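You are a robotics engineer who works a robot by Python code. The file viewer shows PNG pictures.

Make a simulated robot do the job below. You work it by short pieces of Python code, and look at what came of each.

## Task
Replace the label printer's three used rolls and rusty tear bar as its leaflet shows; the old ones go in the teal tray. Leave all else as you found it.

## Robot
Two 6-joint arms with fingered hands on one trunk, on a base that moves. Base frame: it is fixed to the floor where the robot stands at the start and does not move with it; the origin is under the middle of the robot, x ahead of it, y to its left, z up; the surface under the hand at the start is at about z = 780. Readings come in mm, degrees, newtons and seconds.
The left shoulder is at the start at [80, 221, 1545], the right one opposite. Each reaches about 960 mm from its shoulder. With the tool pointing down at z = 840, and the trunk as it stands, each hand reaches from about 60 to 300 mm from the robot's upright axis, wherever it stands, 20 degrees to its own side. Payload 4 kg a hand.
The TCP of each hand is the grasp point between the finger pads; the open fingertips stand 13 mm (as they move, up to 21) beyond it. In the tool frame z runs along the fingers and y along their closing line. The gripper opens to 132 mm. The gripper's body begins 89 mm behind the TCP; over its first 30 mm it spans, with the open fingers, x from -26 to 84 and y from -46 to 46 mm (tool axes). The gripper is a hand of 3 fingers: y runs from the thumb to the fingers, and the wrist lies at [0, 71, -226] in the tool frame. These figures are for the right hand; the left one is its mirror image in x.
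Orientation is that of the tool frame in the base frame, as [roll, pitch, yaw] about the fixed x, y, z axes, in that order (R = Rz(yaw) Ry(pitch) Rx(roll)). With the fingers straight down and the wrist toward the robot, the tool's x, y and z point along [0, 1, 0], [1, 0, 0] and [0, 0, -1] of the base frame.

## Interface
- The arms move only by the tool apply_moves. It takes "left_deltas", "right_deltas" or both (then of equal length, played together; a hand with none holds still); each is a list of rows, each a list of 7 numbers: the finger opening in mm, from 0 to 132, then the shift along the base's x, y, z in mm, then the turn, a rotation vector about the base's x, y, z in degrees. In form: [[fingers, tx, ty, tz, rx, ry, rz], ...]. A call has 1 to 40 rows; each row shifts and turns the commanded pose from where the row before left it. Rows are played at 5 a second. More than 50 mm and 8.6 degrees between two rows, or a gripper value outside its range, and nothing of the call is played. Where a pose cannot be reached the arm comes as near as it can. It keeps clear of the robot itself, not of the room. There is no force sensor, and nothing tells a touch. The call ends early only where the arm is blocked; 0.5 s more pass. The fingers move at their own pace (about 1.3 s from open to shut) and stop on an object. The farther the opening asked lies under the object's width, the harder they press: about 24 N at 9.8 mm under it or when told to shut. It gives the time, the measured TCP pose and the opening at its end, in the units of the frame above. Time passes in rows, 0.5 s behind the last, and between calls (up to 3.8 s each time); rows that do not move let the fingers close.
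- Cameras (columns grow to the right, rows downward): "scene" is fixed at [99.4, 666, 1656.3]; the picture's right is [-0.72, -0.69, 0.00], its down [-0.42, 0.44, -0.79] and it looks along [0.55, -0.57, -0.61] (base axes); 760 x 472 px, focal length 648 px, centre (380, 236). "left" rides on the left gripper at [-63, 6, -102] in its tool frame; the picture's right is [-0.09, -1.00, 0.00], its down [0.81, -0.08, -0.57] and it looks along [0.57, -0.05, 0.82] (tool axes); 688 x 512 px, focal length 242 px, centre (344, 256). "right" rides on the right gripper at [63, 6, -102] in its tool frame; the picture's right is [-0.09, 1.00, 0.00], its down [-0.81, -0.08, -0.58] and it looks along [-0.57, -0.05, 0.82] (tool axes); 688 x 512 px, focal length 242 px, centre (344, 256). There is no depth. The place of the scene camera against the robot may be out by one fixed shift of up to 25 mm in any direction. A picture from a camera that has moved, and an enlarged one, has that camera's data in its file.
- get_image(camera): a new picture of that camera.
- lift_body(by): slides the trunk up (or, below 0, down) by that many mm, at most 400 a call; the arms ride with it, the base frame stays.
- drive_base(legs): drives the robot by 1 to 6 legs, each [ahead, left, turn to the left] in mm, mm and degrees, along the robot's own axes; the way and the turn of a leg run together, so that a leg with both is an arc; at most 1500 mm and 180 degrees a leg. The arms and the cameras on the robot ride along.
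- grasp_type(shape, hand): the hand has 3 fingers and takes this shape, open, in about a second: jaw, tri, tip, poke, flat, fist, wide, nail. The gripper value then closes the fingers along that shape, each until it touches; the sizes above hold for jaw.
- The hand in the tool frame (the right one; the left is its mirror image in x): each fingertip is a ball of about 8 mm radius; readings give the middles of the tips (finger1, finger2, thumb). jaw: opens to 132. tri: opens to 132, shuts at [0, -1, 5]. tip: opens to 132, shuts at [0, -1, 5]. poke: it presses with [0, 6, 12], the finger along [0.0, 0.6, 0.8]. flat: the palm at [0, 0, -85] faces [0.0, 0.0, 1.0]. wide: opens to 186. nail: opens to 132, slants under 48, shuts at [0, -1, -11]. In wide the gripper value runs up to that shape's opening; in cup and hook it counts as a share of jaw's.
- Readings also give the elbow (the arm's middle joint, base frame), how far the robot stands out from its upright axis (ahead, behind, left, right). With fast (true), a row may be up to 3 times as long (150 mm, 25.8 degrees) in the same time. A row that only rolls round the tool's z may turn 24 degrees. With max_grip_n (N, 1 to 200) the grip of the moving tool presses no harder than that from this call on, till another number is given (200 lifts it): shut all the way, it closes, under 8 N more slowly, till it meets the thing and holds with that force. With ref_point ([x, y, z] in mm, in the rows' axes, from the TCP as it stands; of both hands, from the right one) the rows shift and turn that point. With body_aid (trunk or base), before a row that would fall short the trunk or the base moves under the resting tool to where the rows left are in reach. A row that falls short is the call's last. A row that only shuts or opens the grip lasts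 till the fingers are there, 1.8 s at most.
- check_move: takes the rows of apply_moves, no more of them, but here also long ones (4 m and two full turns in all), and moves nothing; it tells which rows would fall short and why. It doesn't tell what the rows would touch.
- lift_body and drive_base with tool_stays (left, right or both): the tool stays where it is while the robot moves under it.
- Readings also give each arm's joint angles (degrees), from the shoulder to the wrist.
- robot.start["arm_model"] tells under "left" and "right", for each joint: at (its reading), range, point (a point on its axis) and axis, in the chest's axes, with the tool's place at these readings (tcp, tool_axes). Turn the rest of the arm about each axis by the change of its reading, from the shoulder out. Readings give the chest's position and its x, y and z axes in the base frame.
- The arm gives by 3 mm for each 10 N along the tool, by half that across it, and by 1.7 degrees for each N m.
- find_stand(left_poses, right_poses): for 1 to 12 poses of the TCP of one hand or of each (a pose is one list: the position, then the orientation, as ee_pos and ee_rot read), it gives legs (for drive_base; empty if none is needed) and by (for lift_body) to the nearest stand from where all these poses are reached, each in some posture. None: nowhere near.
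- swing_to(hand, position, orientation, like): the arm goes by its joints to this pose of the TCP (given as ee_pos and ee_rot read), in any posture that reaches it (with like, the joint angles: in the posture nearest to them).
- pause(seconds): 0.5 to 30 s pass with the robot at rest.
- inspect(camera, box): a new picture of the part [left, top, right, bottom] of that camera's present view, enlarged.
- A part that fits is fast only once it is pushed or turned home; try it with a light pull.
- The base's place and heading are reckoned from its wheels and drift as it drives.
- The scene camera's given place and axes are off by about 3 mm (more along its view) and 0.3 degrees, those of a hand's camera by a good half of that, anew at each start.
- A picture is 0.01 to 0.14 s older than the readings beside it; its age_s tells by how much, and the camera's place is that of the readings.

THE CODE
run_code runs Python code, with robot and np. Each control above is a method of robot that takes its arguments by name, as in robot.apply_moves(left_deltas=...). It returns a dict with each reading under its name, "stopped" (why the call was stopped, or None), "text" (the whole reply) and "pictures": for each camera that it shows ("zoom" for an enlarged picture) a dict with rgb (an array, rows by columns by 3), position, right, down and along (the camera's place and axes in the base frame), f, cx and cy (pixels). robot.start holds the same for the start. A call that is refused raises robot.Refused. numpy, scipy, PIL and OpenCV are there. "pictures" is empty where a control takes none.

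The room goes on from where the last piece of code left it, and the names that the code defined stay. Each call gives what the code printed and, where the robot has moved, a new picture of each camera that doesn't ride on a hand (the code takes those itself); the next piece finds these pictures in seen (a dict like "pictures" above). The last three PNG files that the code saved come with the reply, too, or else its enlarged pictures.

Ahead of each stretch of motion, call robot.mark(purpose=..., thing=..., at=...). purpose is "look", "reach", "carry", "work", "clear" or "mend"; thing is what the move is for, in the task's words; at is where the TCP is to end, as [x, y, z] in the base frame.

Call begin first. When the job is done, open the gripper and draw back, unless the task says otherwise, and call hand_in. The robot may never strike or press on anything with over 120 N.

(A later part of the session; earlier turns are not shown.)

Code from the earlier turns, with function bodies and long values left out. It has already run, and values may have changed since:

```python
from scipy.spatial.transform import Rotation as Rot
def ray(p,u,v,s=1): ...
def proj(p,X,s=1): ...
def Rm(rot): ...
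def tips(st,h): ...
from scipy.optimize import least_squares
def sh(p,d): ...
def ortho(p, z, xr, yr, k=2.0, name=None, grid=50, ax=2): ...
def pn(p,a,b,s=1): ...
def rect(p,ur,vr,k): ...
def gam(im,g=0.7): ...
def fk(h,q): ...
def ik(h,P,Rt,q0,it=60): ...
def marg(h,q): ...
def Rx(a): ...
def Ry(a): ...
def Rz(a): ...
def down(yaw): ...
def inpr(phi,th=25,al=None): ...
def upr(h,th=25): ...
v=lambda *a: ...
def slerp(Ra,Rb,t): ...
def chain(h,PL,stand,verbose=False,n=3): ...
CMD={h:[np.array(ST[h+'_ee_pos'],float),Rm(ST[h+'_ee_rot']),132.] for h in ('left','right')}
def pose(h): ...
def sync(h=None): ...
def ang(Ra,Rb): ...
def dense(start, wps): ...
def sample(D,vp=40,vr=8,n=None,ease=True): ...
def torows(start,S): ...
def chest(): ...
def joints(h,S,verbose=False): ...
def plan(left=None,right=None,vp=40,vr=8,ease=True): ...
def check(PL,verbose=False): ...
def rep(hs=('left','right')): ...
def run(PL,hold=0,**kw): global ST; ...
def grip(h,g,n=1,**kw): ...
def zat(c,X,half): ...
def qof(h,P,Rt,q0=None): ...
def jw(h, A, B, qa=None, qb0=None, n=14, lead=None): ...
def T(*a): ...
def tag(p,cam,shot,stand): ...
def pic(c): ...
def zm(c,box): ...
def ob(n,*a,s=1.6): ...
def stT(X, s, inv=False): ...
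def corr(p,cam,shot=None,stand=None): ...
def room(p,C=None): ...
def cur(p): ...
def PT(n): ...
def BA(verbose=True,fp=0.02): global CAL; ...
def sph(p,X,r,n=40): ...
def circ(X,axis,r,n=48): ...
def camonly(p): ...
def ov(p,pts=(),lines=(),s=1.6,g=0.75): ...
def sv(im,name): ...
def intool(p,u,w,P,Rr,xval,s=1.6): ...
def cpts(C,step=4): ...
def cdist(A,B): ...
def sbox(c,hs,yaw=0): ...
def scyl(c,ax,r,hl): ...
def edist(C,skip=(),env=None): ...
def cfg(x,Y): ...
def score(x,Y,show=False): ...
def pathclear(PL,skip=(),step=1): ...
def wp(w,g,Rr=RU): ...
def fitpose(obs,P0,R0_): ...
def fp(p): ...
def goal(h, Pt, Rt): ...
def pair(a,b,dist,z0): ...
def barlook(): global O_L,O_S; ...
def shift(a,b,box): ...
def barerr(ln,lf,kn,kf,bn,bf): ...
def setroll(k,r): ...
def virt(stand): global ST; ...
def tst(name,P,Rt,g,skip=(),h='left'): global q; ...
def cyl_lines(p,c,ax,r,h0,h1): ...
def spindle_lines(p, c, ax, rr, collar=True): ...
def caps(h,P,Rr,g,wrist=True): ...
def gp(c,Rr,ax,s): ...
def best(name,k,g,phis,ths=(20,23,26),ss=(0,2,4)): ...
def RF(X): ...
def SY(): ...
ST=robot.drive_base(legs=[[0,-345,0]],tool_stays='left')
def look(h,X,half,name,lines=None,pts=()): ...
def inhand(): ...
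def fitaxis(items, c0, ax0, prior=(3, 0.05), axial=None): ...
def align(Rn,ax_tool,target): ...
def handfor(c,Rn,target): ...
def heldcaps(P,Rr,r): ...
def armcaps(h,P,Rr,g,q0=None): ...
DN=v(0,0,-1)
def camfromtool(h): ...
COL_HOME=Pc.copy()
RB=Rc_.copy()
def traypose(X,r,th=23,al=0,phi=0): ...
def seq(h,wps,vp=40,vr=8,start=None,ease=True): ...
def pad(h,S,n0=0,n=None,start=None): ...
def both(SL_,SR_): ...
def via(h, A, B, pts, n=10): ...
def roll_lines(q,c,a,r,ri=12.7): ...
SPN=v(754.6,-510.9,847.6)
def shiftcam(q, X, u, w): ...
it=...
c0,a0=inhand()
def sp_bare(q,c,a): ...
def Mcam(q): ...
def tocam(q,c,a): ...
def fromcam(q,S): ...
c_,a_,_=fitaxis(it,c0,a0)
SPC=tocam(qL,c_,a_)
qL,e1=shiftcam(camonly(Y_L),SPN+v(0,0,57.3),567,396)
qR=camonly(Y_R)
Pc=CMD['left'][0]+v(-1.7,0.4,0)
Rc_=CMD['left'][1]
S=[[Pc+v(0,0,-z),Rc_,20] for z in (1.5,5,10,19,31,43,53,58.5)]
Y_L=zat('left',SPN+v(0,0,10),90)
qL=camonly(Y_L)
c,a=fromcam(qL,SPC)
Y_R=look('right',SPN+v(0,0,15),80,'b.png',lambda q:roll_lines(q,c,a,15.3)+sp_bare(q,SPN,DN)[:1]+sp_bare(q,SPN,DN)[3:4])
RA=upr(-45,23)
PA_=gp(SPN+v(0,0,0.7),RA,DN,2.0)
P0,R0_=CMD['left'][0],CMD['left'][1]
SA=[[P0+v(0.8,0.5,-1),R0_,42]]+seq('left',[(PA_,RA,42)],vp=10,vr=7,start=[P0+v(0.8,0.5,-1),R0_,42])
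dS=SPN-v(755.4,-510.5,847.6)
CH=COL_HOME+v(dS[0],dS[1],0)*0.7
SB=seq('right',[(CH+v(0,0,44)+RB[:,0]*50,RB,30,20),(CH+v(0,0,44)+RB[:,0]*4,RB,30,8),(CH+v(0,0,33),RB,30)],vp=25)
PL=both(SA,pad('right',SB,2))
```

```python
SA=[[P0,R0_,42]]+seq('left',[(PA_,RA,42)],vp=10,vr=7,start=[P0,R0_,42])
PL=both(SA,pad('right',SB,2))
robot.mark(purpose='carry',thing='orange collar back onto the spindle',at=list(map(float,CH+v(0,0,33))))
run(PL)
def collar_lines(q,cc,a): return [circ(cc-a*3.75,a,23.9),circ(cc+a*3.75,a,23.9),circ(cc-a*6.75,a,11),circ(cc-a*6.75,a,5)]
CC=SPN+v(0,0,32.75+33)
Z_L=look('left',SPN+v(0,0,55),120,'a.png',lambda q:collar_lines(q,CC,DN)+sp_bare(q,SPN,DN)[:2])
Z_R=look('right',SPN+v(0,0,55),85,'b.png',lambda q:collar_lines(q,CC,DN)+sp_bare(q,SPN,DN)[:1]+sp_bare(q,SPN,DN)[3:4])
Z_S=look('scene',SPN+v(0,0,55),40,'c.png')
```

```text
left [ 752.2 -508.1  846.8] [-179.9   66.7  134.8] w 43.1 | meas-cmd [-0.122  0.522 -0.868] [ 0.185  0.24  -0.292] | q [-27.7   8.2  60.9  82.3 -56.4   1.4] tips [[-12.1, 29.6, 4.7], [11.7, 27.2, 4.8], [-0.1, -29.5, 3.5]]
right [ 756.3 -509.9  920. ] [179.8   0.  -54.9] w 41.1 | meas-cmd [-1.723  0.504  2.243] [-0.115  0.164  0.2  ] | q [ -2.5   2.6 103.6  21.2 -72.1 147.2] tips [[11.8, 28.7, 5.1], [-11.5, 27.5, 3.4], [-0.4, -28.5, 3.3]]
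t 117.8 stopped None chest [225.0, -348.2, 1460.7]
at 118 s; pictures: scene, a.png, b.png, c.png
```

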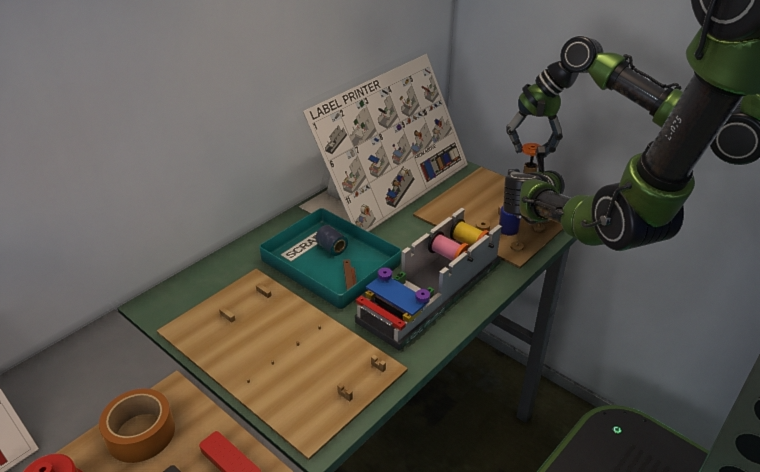

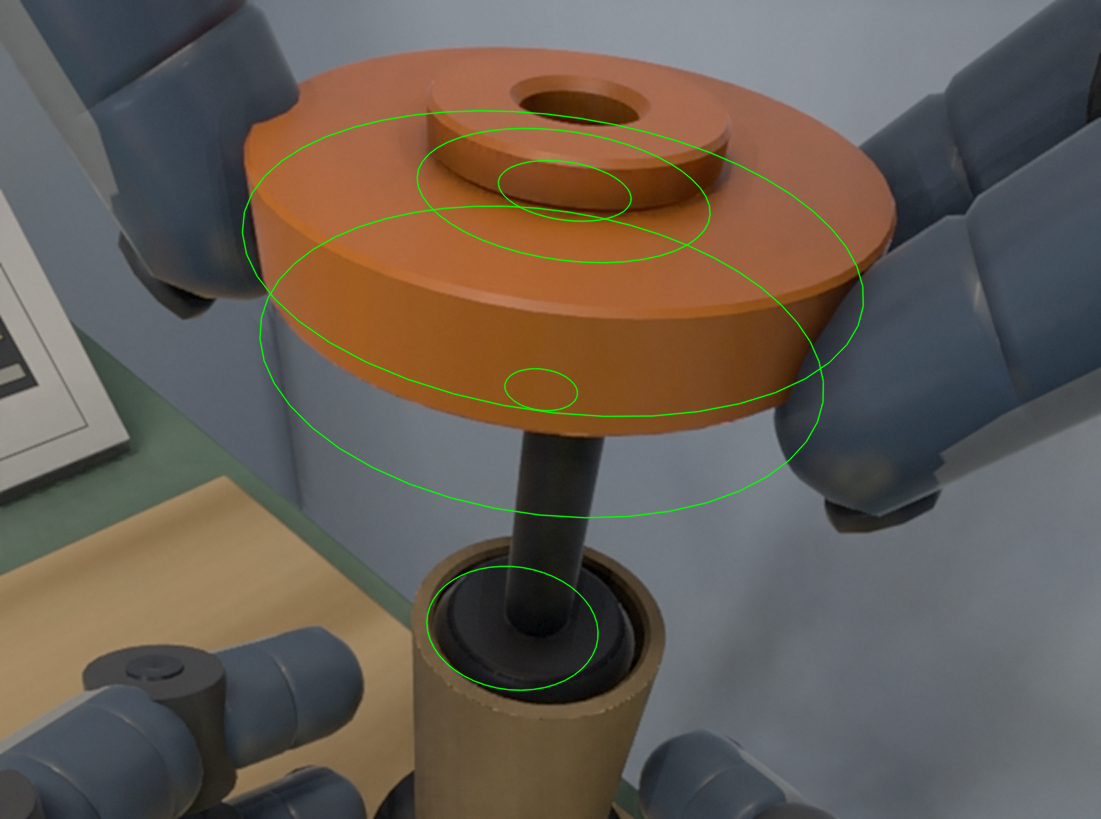

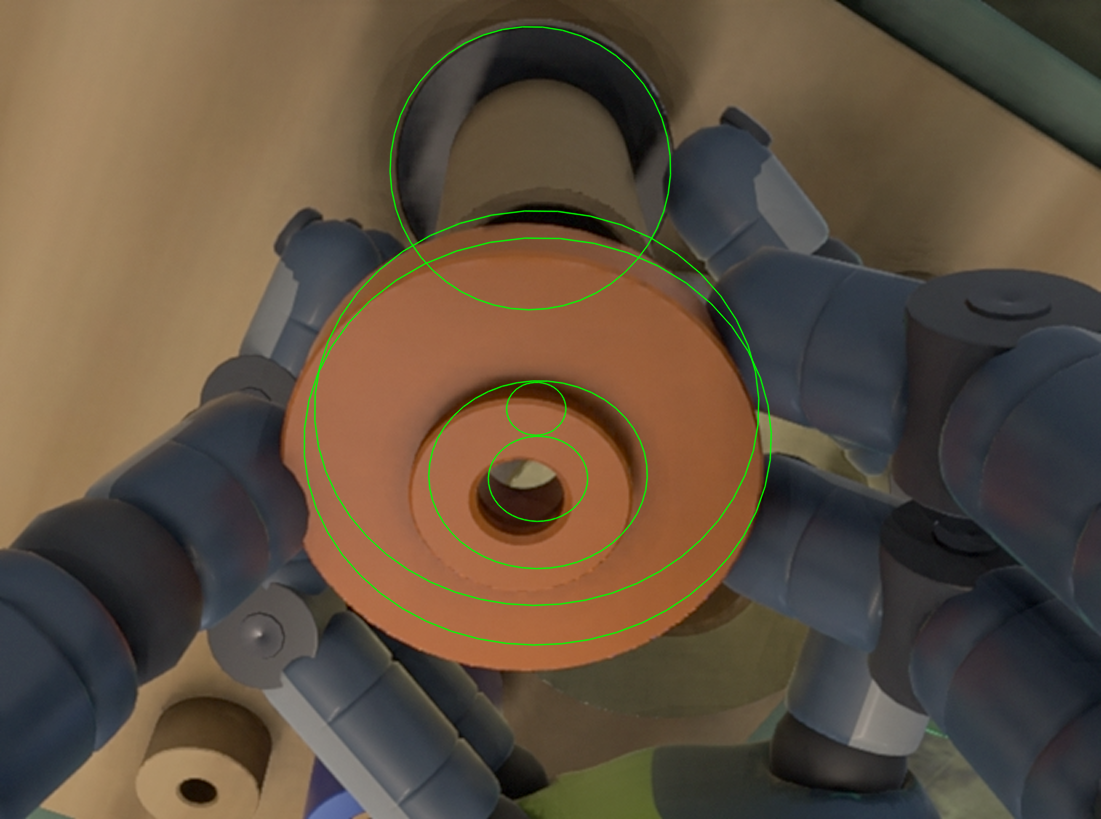

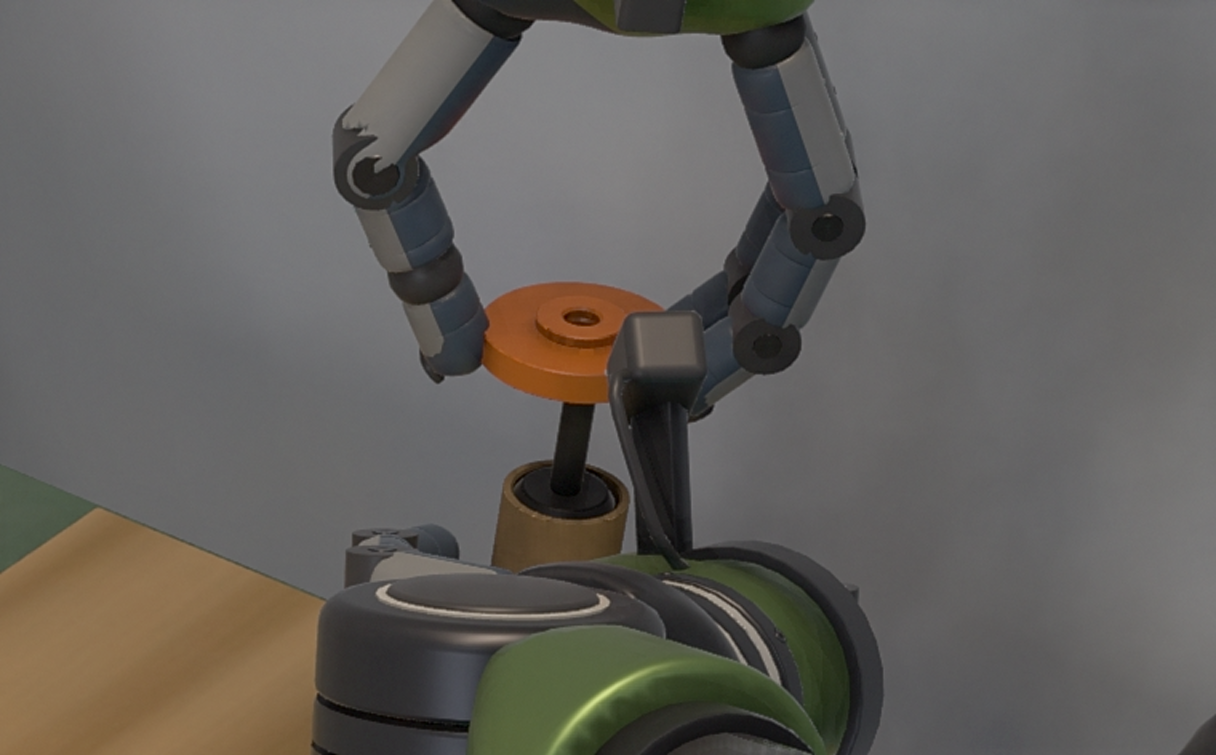

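```python
def jfit(pics,objs,items,cprior=1.2,rprior=0.25):
    # pics: {name:pic}; objs: [(c0,ax0,lateral prior,axial prior,tilt prior)]; items: (cam,obj,u,v,kind,h,r)
    names=list(pics);B=[]
    for c0,ax0,*_ in objs:
        ax0=np.array(ax0)/np.linalg.norm(ax0);e1=np.cross(ax0,[0.3,0.5,0.2]);e1/=np.linalg.norm(e1);B.append((e1,np.cross(ax0,e1),ax0))
    no=len(objs)
    def un(x):
        O=[]
        for k in range(no):
            e1,e2,a0=B[k];y=x[5*k:5*k+5];a=a0+y[3]*e1*0.02+y[4]*e2*0.02;O.append((objs[k][0]+y[0]*e1+y[1]*e2+y[2]*a0,a/np.linalg.norm(a)))
        Q={}
        for j,n in enumerate(names):
            q=dict(pics[n]);q['position']=q['position']+x[5*no+3*j:5*no+3*j+3];Q[n]=q
        return O,Q
    def f(x):
        O,Q=un(x);r=[]
        for n,k,u,w,kind,h,rad in items:
            p=Q[n];c,a=O[k]
            if kind=='pt': r+=list((proj(p,c+a*h,1.6)-(u,w))/2)
            elif kind=='circ':
                Z=proj(p,np.array(circ(c+a*h,a,rad,181)),1.6);d=np.linalg.norm(Z-(u,w),axis=1);i=min(max(d.argmin(),1),179)
                t=Z[i+1]-Z[i-1];t/=np.linalg.norm(t);r.append(np.array([t[1],-t[0]])@(np.array((u,w))-Z[i])/2)
            else:
                o,d=ray(p,u,w,1.6);nn=np.cross(d,a);nn/=np.linalg.norm(nn);D=np.linalg.norm(c+a*h-o)
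                r.append((abs((o-c)@nn)-rad)*p['f']*1.6/D/2)
        pr=[]
        for k in range(no):
            y=x[5*k:5*k+5];pr+=list(y[:2]/objs[k][2])+[y[2]/objs[k][3]]+list(y[3:]*0.02/objs[k][4])
        return np.r_[r,pr,x[5*no:]/np.repeat([cprior*(2.5 if n=='S' else 1) for n in names],3)]
    s=least_squares(f,np.zeros(5*no+3*len(names)),loss='soft_l1');O,Q=un(s.x)
    print('res',(s.fun[:-len(s.x)]*2).round(0),'cam shifts',s.x[5*no:].round(1));return O,Q
pics={'L':camonly(Z_L),'R':camonly(Z_R),'S':cur(Z_S)}
it=[('L',0,244,150,'circ',-3.3,24),('L',0,896,222,'circ',-3.3,24),('L',0,600,318,'circ',-3.3,24),('L',0,490,47,'circ',-3.75,23.5),('L',0,600,435,'circ',3.3,24),('L',0,581,101,'pt',-6.75,0),
('L',1,523,440,'sil',-52,4),('L',1,603,440,'sil',-52,4),('L',1,506,600,'sil',-30,4),('L',1,578,600,'sil',-30,4),('L',1,540,636,'circ',-28.5,4),
('R',0,283,450,'circ',-3.3,24),('R',0,765,450,'circ',-3.3,24),('R',0,530,670,'circ',-3.3,24),('R',0,525,223,'circ',3.3,24),('R',0,520,501,'pt',-6.75,0),
('R',1,395,165,'circ',27,23.9),('R',1,672,160,'circ',27,23.9),('R',1,535,19,'circ',33,23.9),('R',1,545,204,'circ',-27,11.9),
('S',0,581,317,'pt',-6.75,0),('S',0,482,335,'sil',0,24),('S',0,580,403,'circ',3.3,24),('S',1,562,410,'sil',-50,4),('S',1,592,410,'sil',-50,4),('S',1,553,480,'sil',-30,4),('S',1,583,480,'sil',-30,4),('S',1,567,495,'circ',-28.5,4)]
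O,Q=jfit(pics,[(CC+v(0,0,3),DN,3,3,0.1),(SPN,DN,1.5,0.7,0.03)],it)
(cc_,ca),(sc,sa)=O;print('collar',cc_-SPN,ca,'hole bottom',cc_+ca*3.75-SPN);print('spindle',sc-SPN,sa,'tip',sc-sa*57.3-SPN)
for n,f in (('L','a.png'),('R','b.png')): sv(ov(Q[n],[],collar_lines(Q[n],cc_,ca)+sp_bare(Q[n],sc,sa)),f)
```

```text
res [-1. -1. -3.  1.  6. -0. -0.  0. -2. -0.  4.  0. -2.  0.  1.  1.  2. -0. -1. -3.  0.  0.  3.  0. -2.  1. -1. -3. -3. -0. -1.] cam shifts [ 0.4  1.8 -0.3 -0.3 -0.4 -0.1 -0.1  0.2  0.5]
collar [ 1.103  0.115 70.141] [-0.029  0.004 -1.   ] hole bottom [ 0.994  0.13  66.393]
spindle [-0.582 -1.316  0.045] [-0.012  0.017 -1.   ] tip [ 0.112 -2.29  57.333]
at 118 s; pictures: a.png, b.png
```

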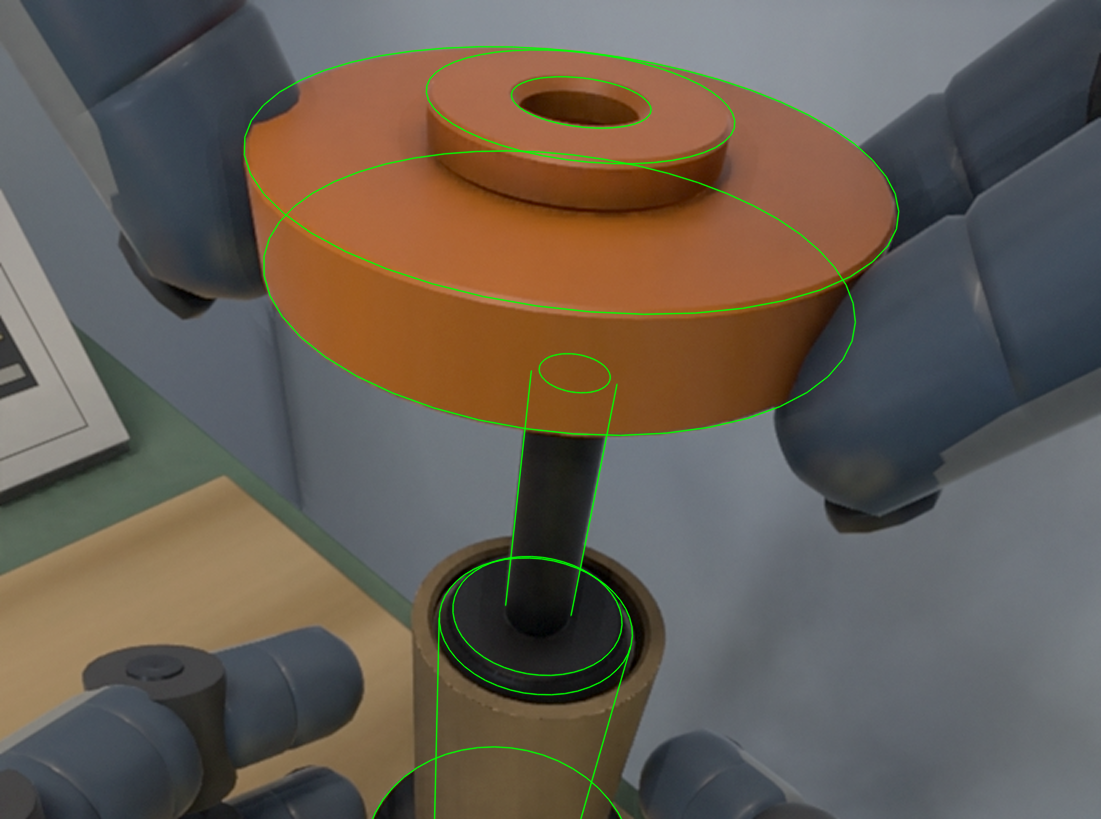

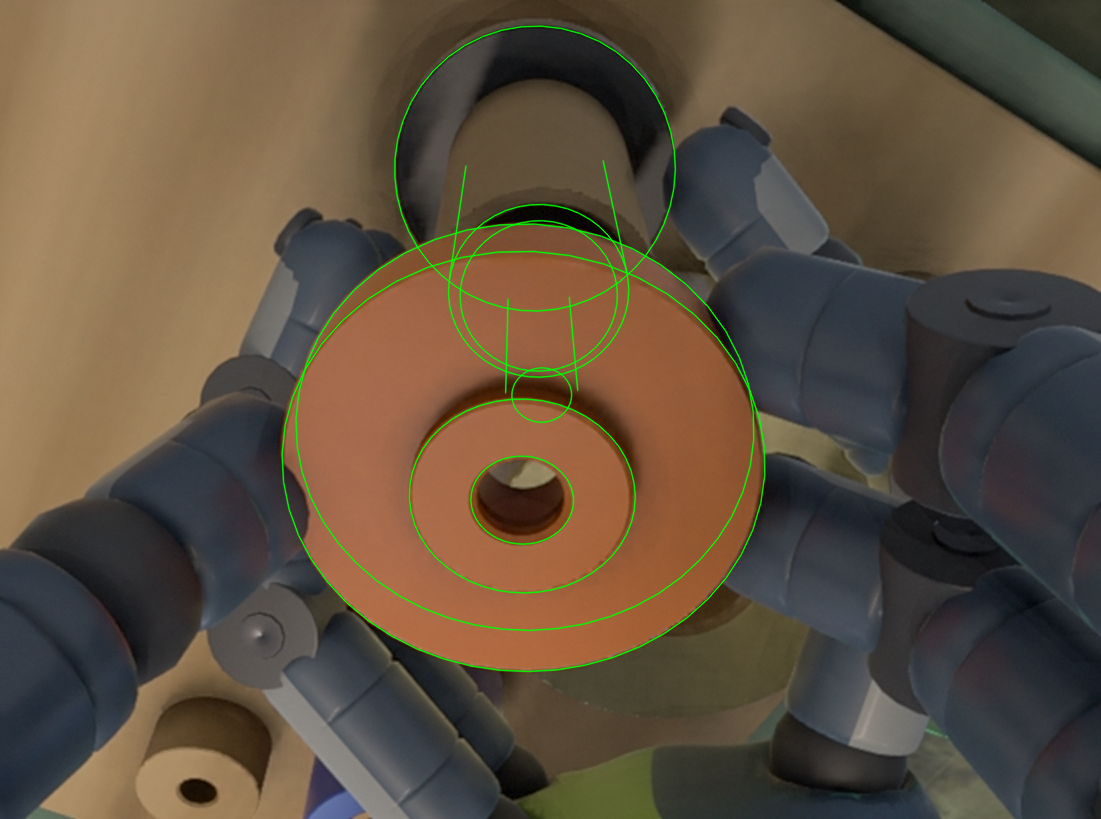

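```python
COC=tocam(Q['R'],cc_,ca)
def moveobj(h,c,a,ct,at):
    # command that takes a held object from (c,a) to (ct,at)
    Rr=align(np.eye(3),a,at);P,R_=CMD[h][0],CMD[h][1];Pm=pose(h)[0]
    return P+(ct-c)+(Rr-np.eye(3))@(Pm-c),Rr@R_
Pc,Rc_=moveobj('right',cc_,ca,SPN+v(0.0,-2.4,57.3+3.75+1.5),DN);print(Pc-CMD['right'][0])
robot.mark(purpose='carry',thing='orange collar back onto the spindle',at=list(map(float,Pc)))
run({'right':seq('right',[(Pc,Rc_,30)],vp=5,vr=2)})
Z_R=zat('right',SPN+v(0,0,55),85);qR=camonly(Z_R);cc_,ca=fromcam(qR,COC);print(cc_-SPN,ca)
sv(ov(qR,[],collar_lines(qR,cc_,ca)+sp_bare(qR,sc,sa)[:4]),'b.png')
Z_L=look('left',SPN+v(0,0,55),120,'a.png')
Z_S=look('scene',SPN+v(0,0,55),40,'c.png')
```

```text
[-1.168 -2.506 -7.578]
right [ 755.9 -513.   912. ] [-178.9   -0.8  -55. ] w 41.1 | meas-cmd [-0.954 -0.09   1.821] [0.201 0.302 0.11 ] | q [ -2.1   1.4 103.4  21.7 -69.4 145.7] tips [[11.8, 28.7, 5.1], [-11.5, 27.5, 3.4], [-0.4, -28.5, 3.3]]
t 118.8 stopped None chest [224.9, -348.2, 1460.7]
[ 0.291 -1.174 62.661] [-0.002  0.005 -1.   ]
at 119 s; pictures: scene, b.png, a.png, c.png
```

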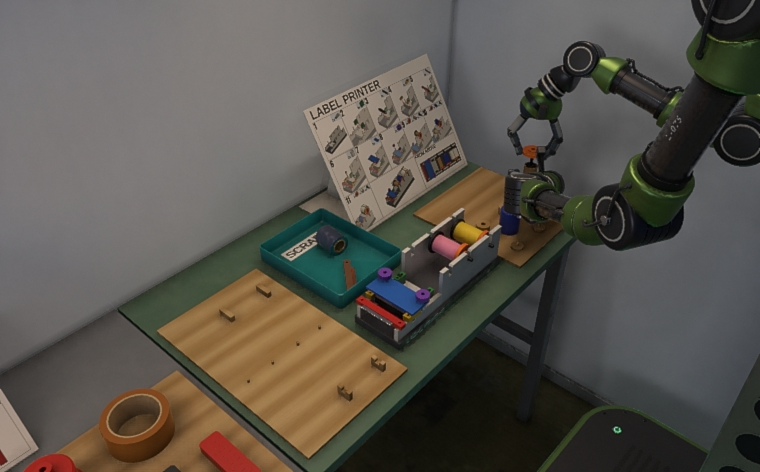

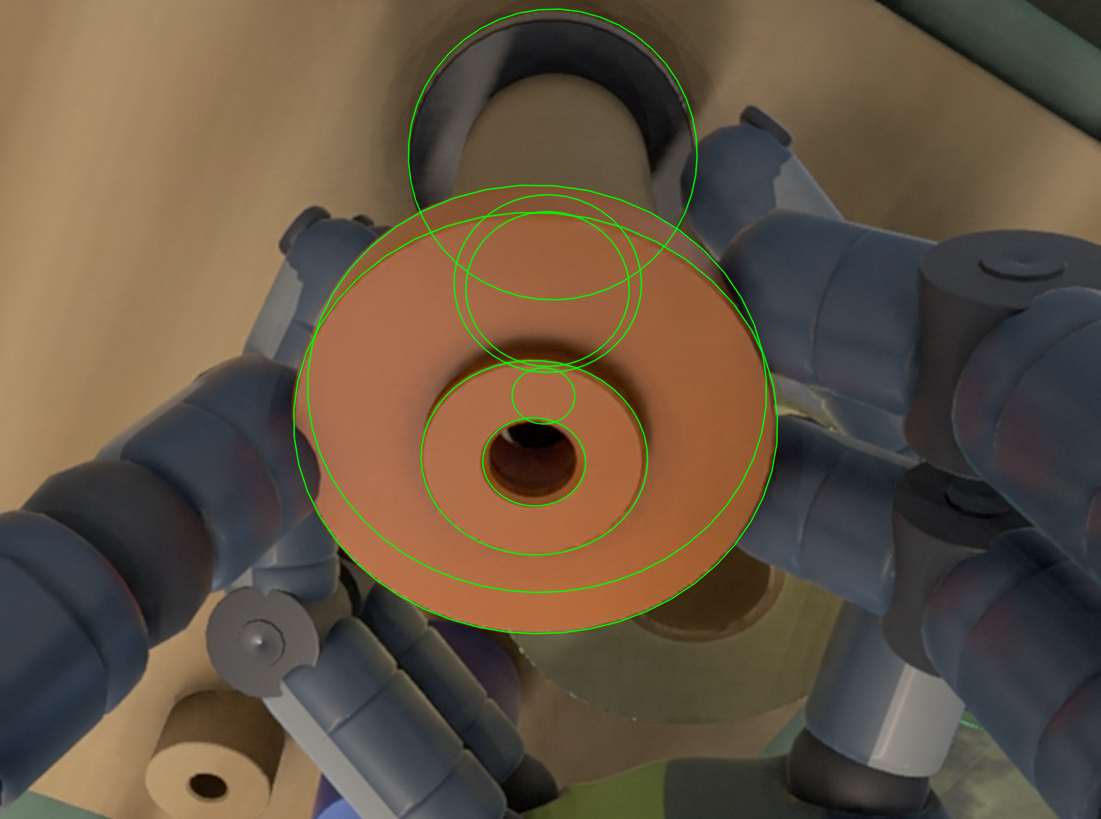

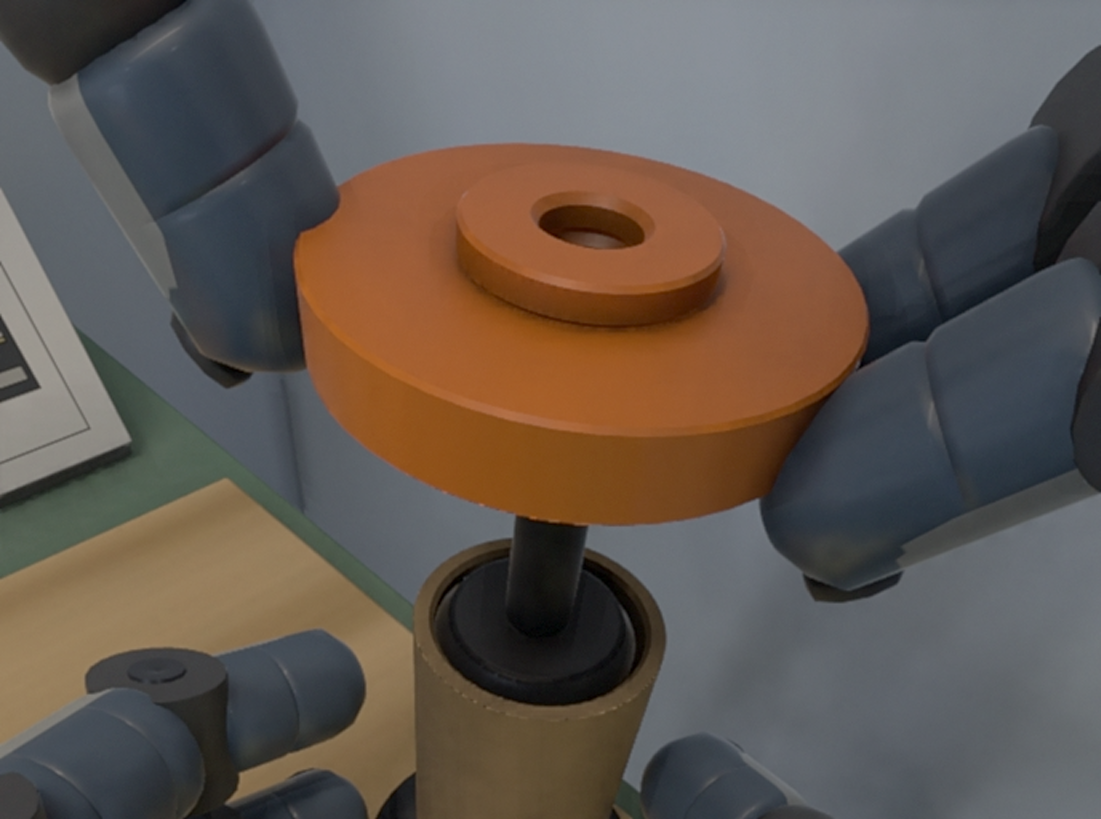

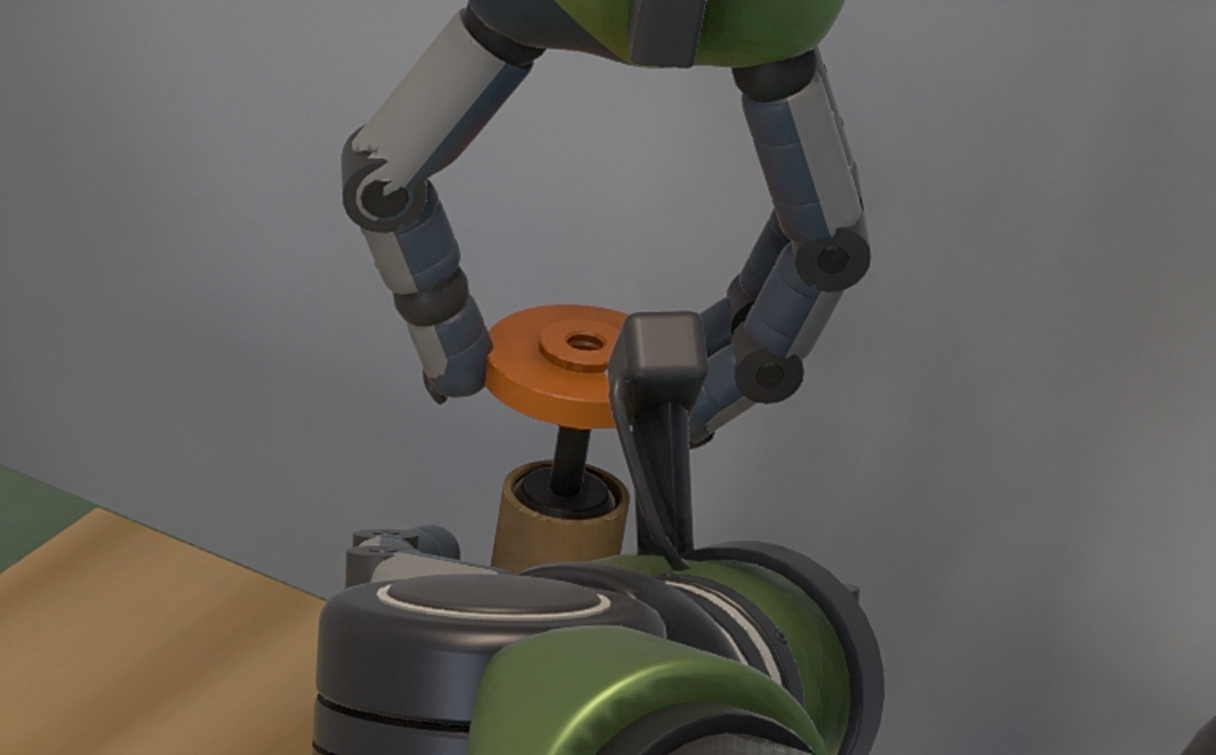

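```python
Pc=CMD['right'][0]+v(-0.3,-0.5,0);Rc_=CMD['right'][1]
S=[[Pc+v(0,0,-z),Rc_,30] for z in (2,4.5,8,14)]+[[Pc+v(0.2,0.5,-z),Rc_,30] for z in (21,26,29)]
robot.mark(purpose='work',thing='orange collar back onto the spindle',at=list(map(float,S[-1][0])))
run({'right':S})
Z_R=zat('right',SPN+v(0,0,30),85);qR=camonly(Z_R);cc_,ca=fromcam(qR,COC);print(cc_-SPN,ca)
sv(ov(qR,[],collar_lines(qR,cc_,ca)+sp_bare(qR,sc,sa)[:1]),'b.png')
Z_L=look('left',SPN+v(0,0,35),110,'a.png')
```

```text
right [ 758.2 -515.7  888. ] [-178.9   -0.8  -55. ] w 37.1 | meas-cmd [ 1.446 -2.79   6.821] [0.201 0.302 0.11 ] | q [ -1.9   1.4  99.   22.6 -65.5 143.7] tips [[11.7, 30.4, 5.2], [-11.9, 13.8, -0.5], [-0.2, -23.8, 3.0]]
t 120.8 stopped None chest [224.4, -347.7, 1459.9]
[ 2.363 -3.77  36.851] [-0.002  0.004 -1.   ]
at 121 s; pictures: scene, b.png, a.png
```

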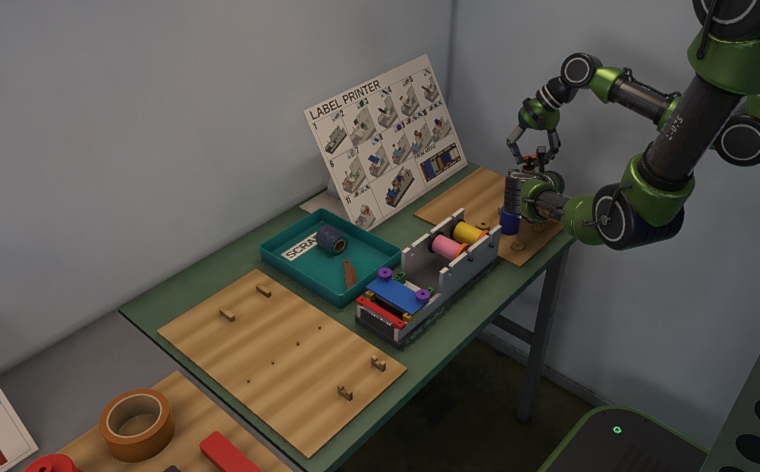

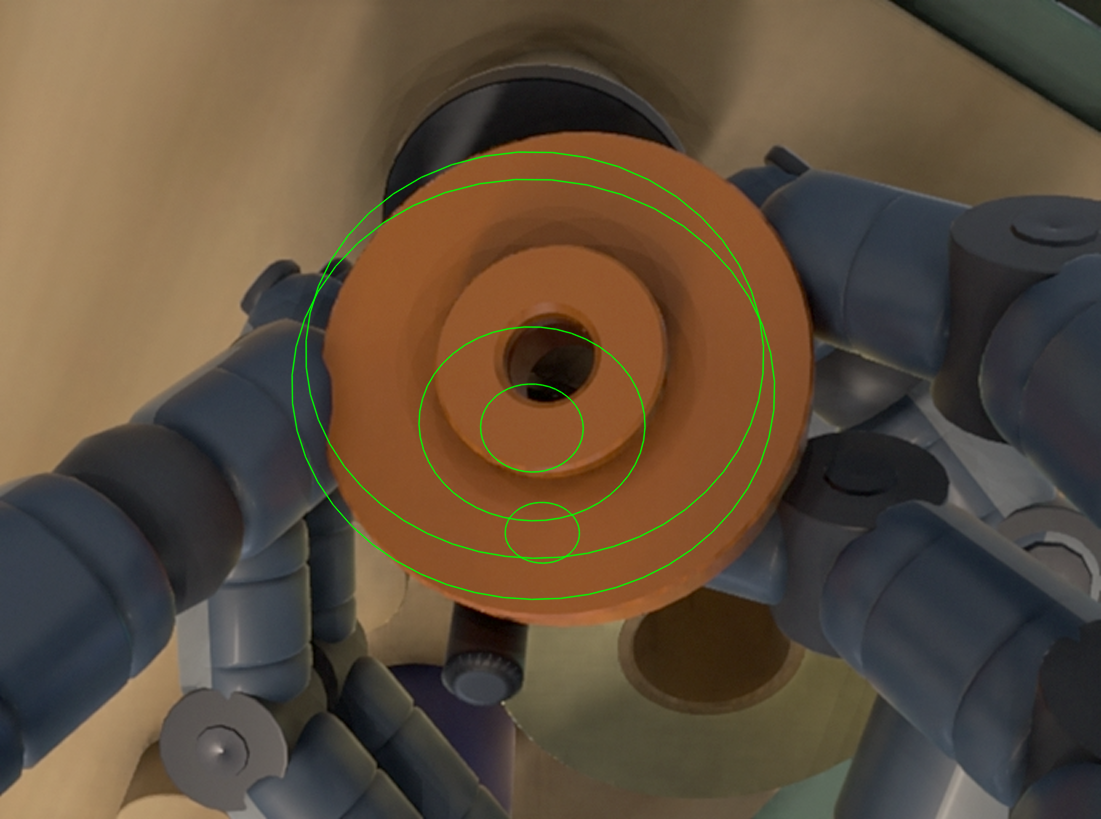

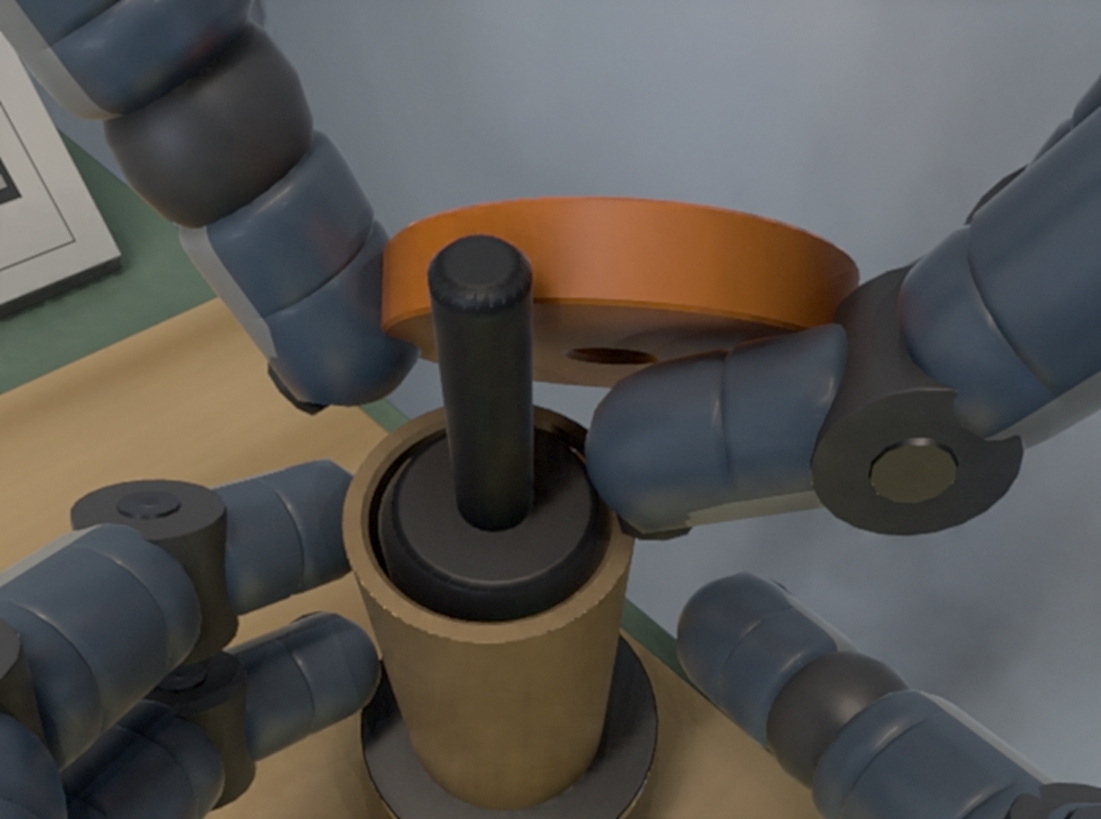

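```python
Z_S=look('scene',SPN+v(0,0,40),28,'c.png')
Z_R=zat('right',SPN+v(0,0,35),100);sv(ov(Z_R,g=0.6),'b.png')
Z_L=zat('left',SPN+v(0,0,20),130);sv(ov(Z_L,g=0.6),'a.png')
print(tips(ST,'right')-SPN)
```

```text
[[-14.459 -31.826  34.781]
 [-14.537  -2.97   40.469]
 [ 23.045   9.016  37.855]]
at 121 s; pictures: c.png, b.png, a.png
```

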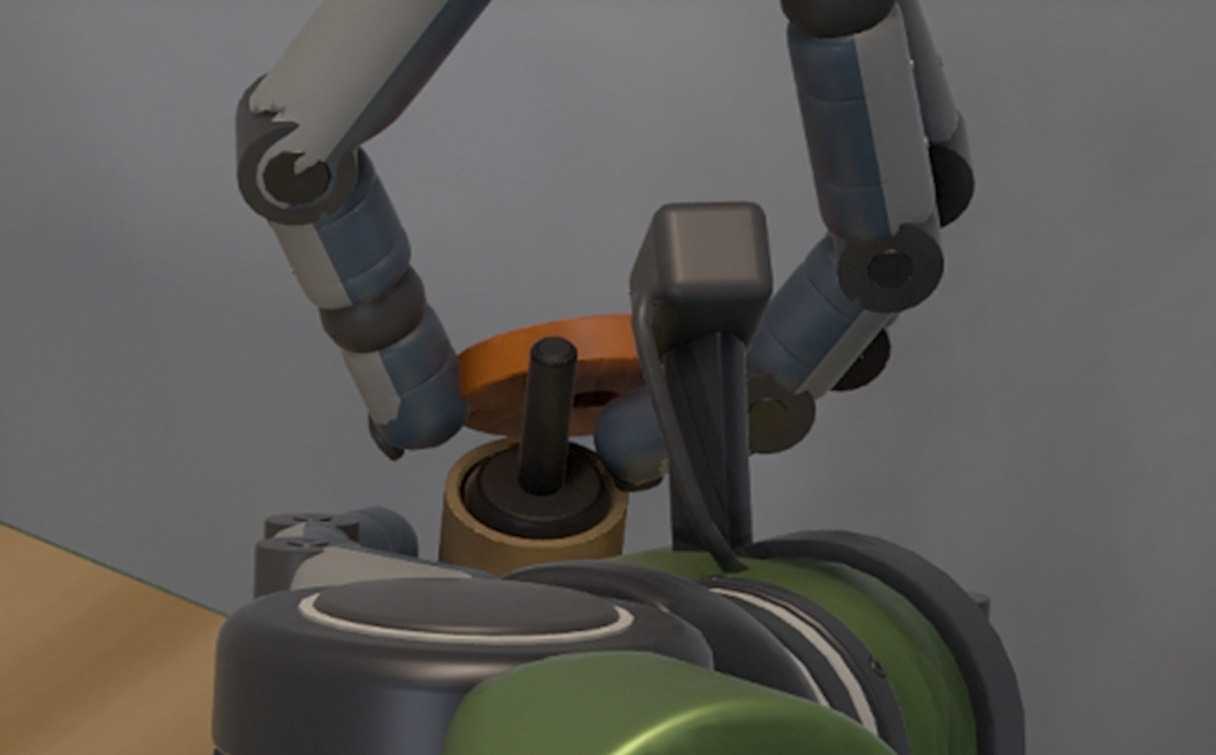

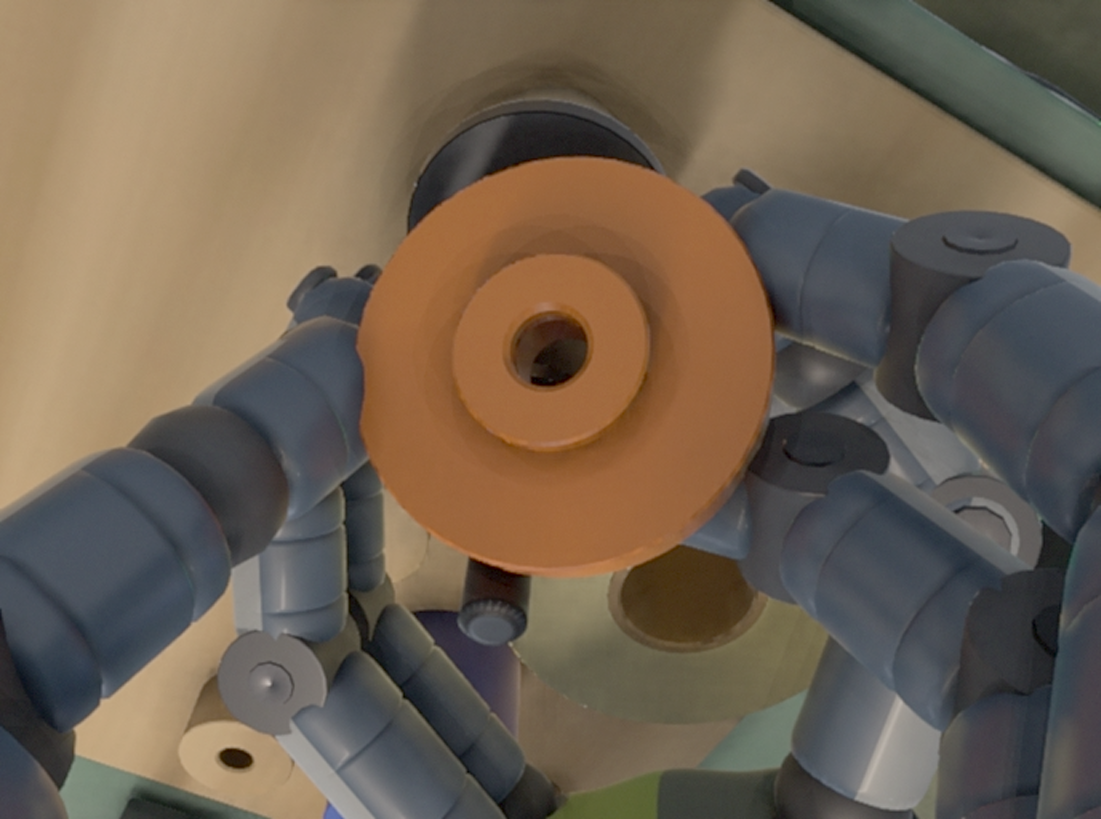

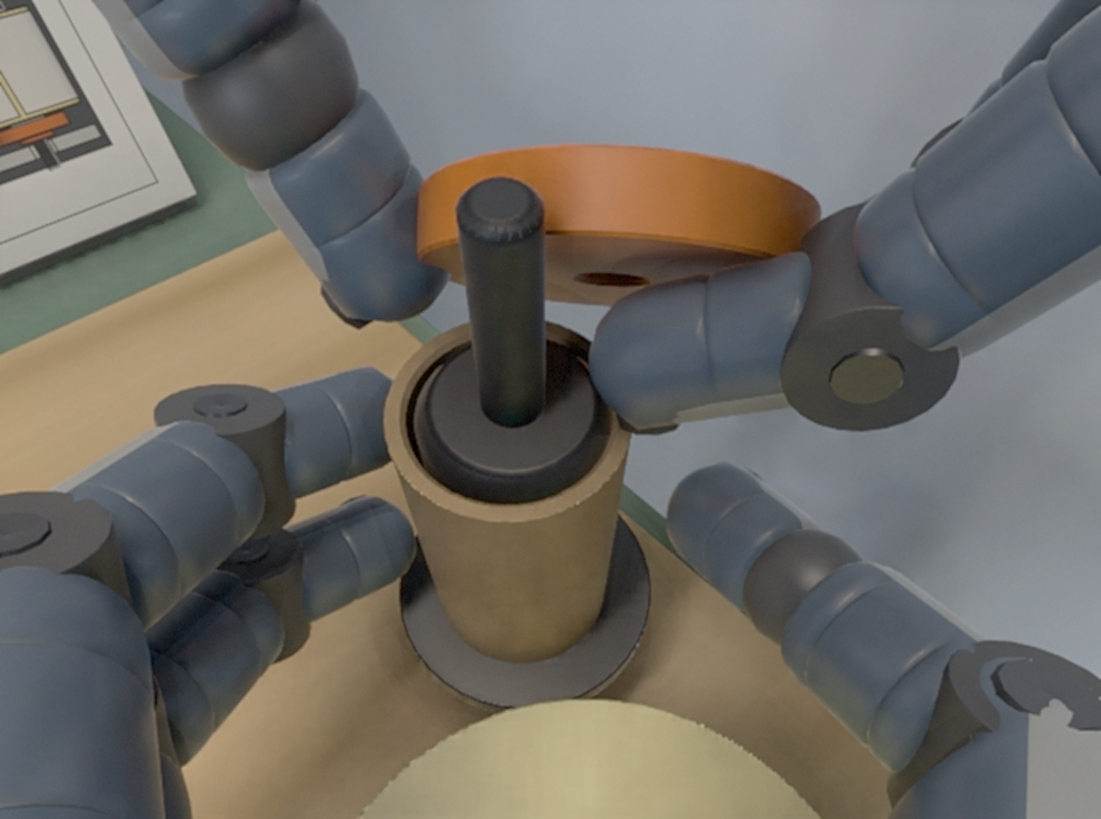

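```python
pics={'L':camonly(Z_L),'R':camonly(Z_R),'S':cur(Z_S)}
it=[('R',0,357,355,'circ',-3.3,24),('R',0,776,360,'circ',-3.3,24),('R',0,570,156,'circ',-3.3,24),('R',0,555,577,'circ',0,24),('R',0,547,347,'pt',-6.75,0),('R',0,551,254,'circ',-6.75,11),('R',0,551,449,'circ',-6.75,11),
('R',1,492,627,'pt',-57.3,0),('R',1,548,110,'circ',27,23.9),('R',1,409,225,'circ',27,23.9),
('L',0,600,145,'circ',-3.3,24),('L',0,600,234,'circ',3.3,24),('L',0,417,225,'sil',0,24),('L',0,822,208,'circ',-3.3,24),('L',0,610,304,'circ',3.75,23.6),('L',0,609,279,'pt',3.75,0),
('L',1,500,200,'pt',-57.3,0),('L',1,513,427,'circ',-28.5,4),('L',1,525,708,'circ',27,23.9),('L',1,401,595,'circ',27,23.9),('L',1,651,590,'circ',27,23.9),
('S',1,553,347,'pt',-57.3,0),('S',0,597,398,'pt',3.75,0),('S',1,540,494,'circ',-28.5,4)]
a0=Rot.from_rotvec(RB[:,1]*np.radians(40)).as_matrix()@DN
if a0@RB[:,0]>0: a0=Rot.from_rotvec(-RB[:,1]*np.radians(40)).as_matrix()@DN
O,Q=jfit(pics,[(SPN+v(3,-8,40),a0,6,6,0.3),(SPN+v(0,3,0),DN,4,1,0.2)],it)
(cc_,ca),(sc,sa)=O;print('collar',cc_-SPN,ca,np.degrees(np.arccos(-ca[2])));print('spindle',sc-SPN,sa,np.degrees(np.arccos(-sa[2])),'tip',sc-sa*57.3-SPN,'low',sc+sa*40-SPN)
P,Rr=pose('right');print('in tool',Rr.T@(cc_-P),Rr.T@ca)
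for n,f in (('L','a.png'),('R','b.png')): sv(ov(Q[n],list(tips(ST,'right')),collar_lines(Q[n],cc_,ca)+sp_bare(Q[n],sc,sa)[:4]),f)
for t in tips(ST,'right'):
    d=t-cc_;h=d@ca;print('tip h',round(h,1),'r',round(np.linalg.norm(d-h*ca),1),'| spindle h',round((t-sc)@sa,1),'r',round(np.linalg.norm(np.cross(t-sc,sa)),1))
Cq=np.array(circ(cc_+ca*3.75,ca,24,73));d=Cq-sc;h=d@sa;r=np.linalg.norm(np.cross(d,sa),axis=1);i=r.argmin();print('rim to stub',r[i],h[i]);i=h.argmax();print('lowest rim',r[i],h[i])
```

```text
res [ -0.  -1.   1.  -0.  -0.   2.  -2.   1.   0.  -1.   1.  -1. -10.   3.  -1.  -0.   0.   3.  -0.  -1.  -0.  -1.   1.  -0.  -4.   3.  -0.  -3.  -1.  -1.] cam shifts [ 0.4  0.8 -0.5 -0.2 -1.  -1.1 -0.  -0.2  0.4]
collar [  1.639 -10.068  40.009] [-0.553  0.477 -0.683] 46.930558029847134
spindle [-2.234  5.549  1.459] [ 0.021 -0.144 -0.989] 8.366258240995375 tip [-3.422 13.802 58.149] low [ -1.405  -0.211 -38.116]
in tool [3.185 4.635 0.347] [-0.718  0.192  0.669]
tip h 2.1 r 27.5 | spindle h -27.8 r 43.4
tip h 12.0 r 13.0 | spindle h -37.6 r 18.2
tip h -1.3 r 28.7 | spindle h -36.0 r 26.1
rim to stub 2.5034933910638637 -50.76321422571699
lowest rim 31.91934995869858 -14.306704663962151
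at 121 s; pictures: a.png, b.png
```

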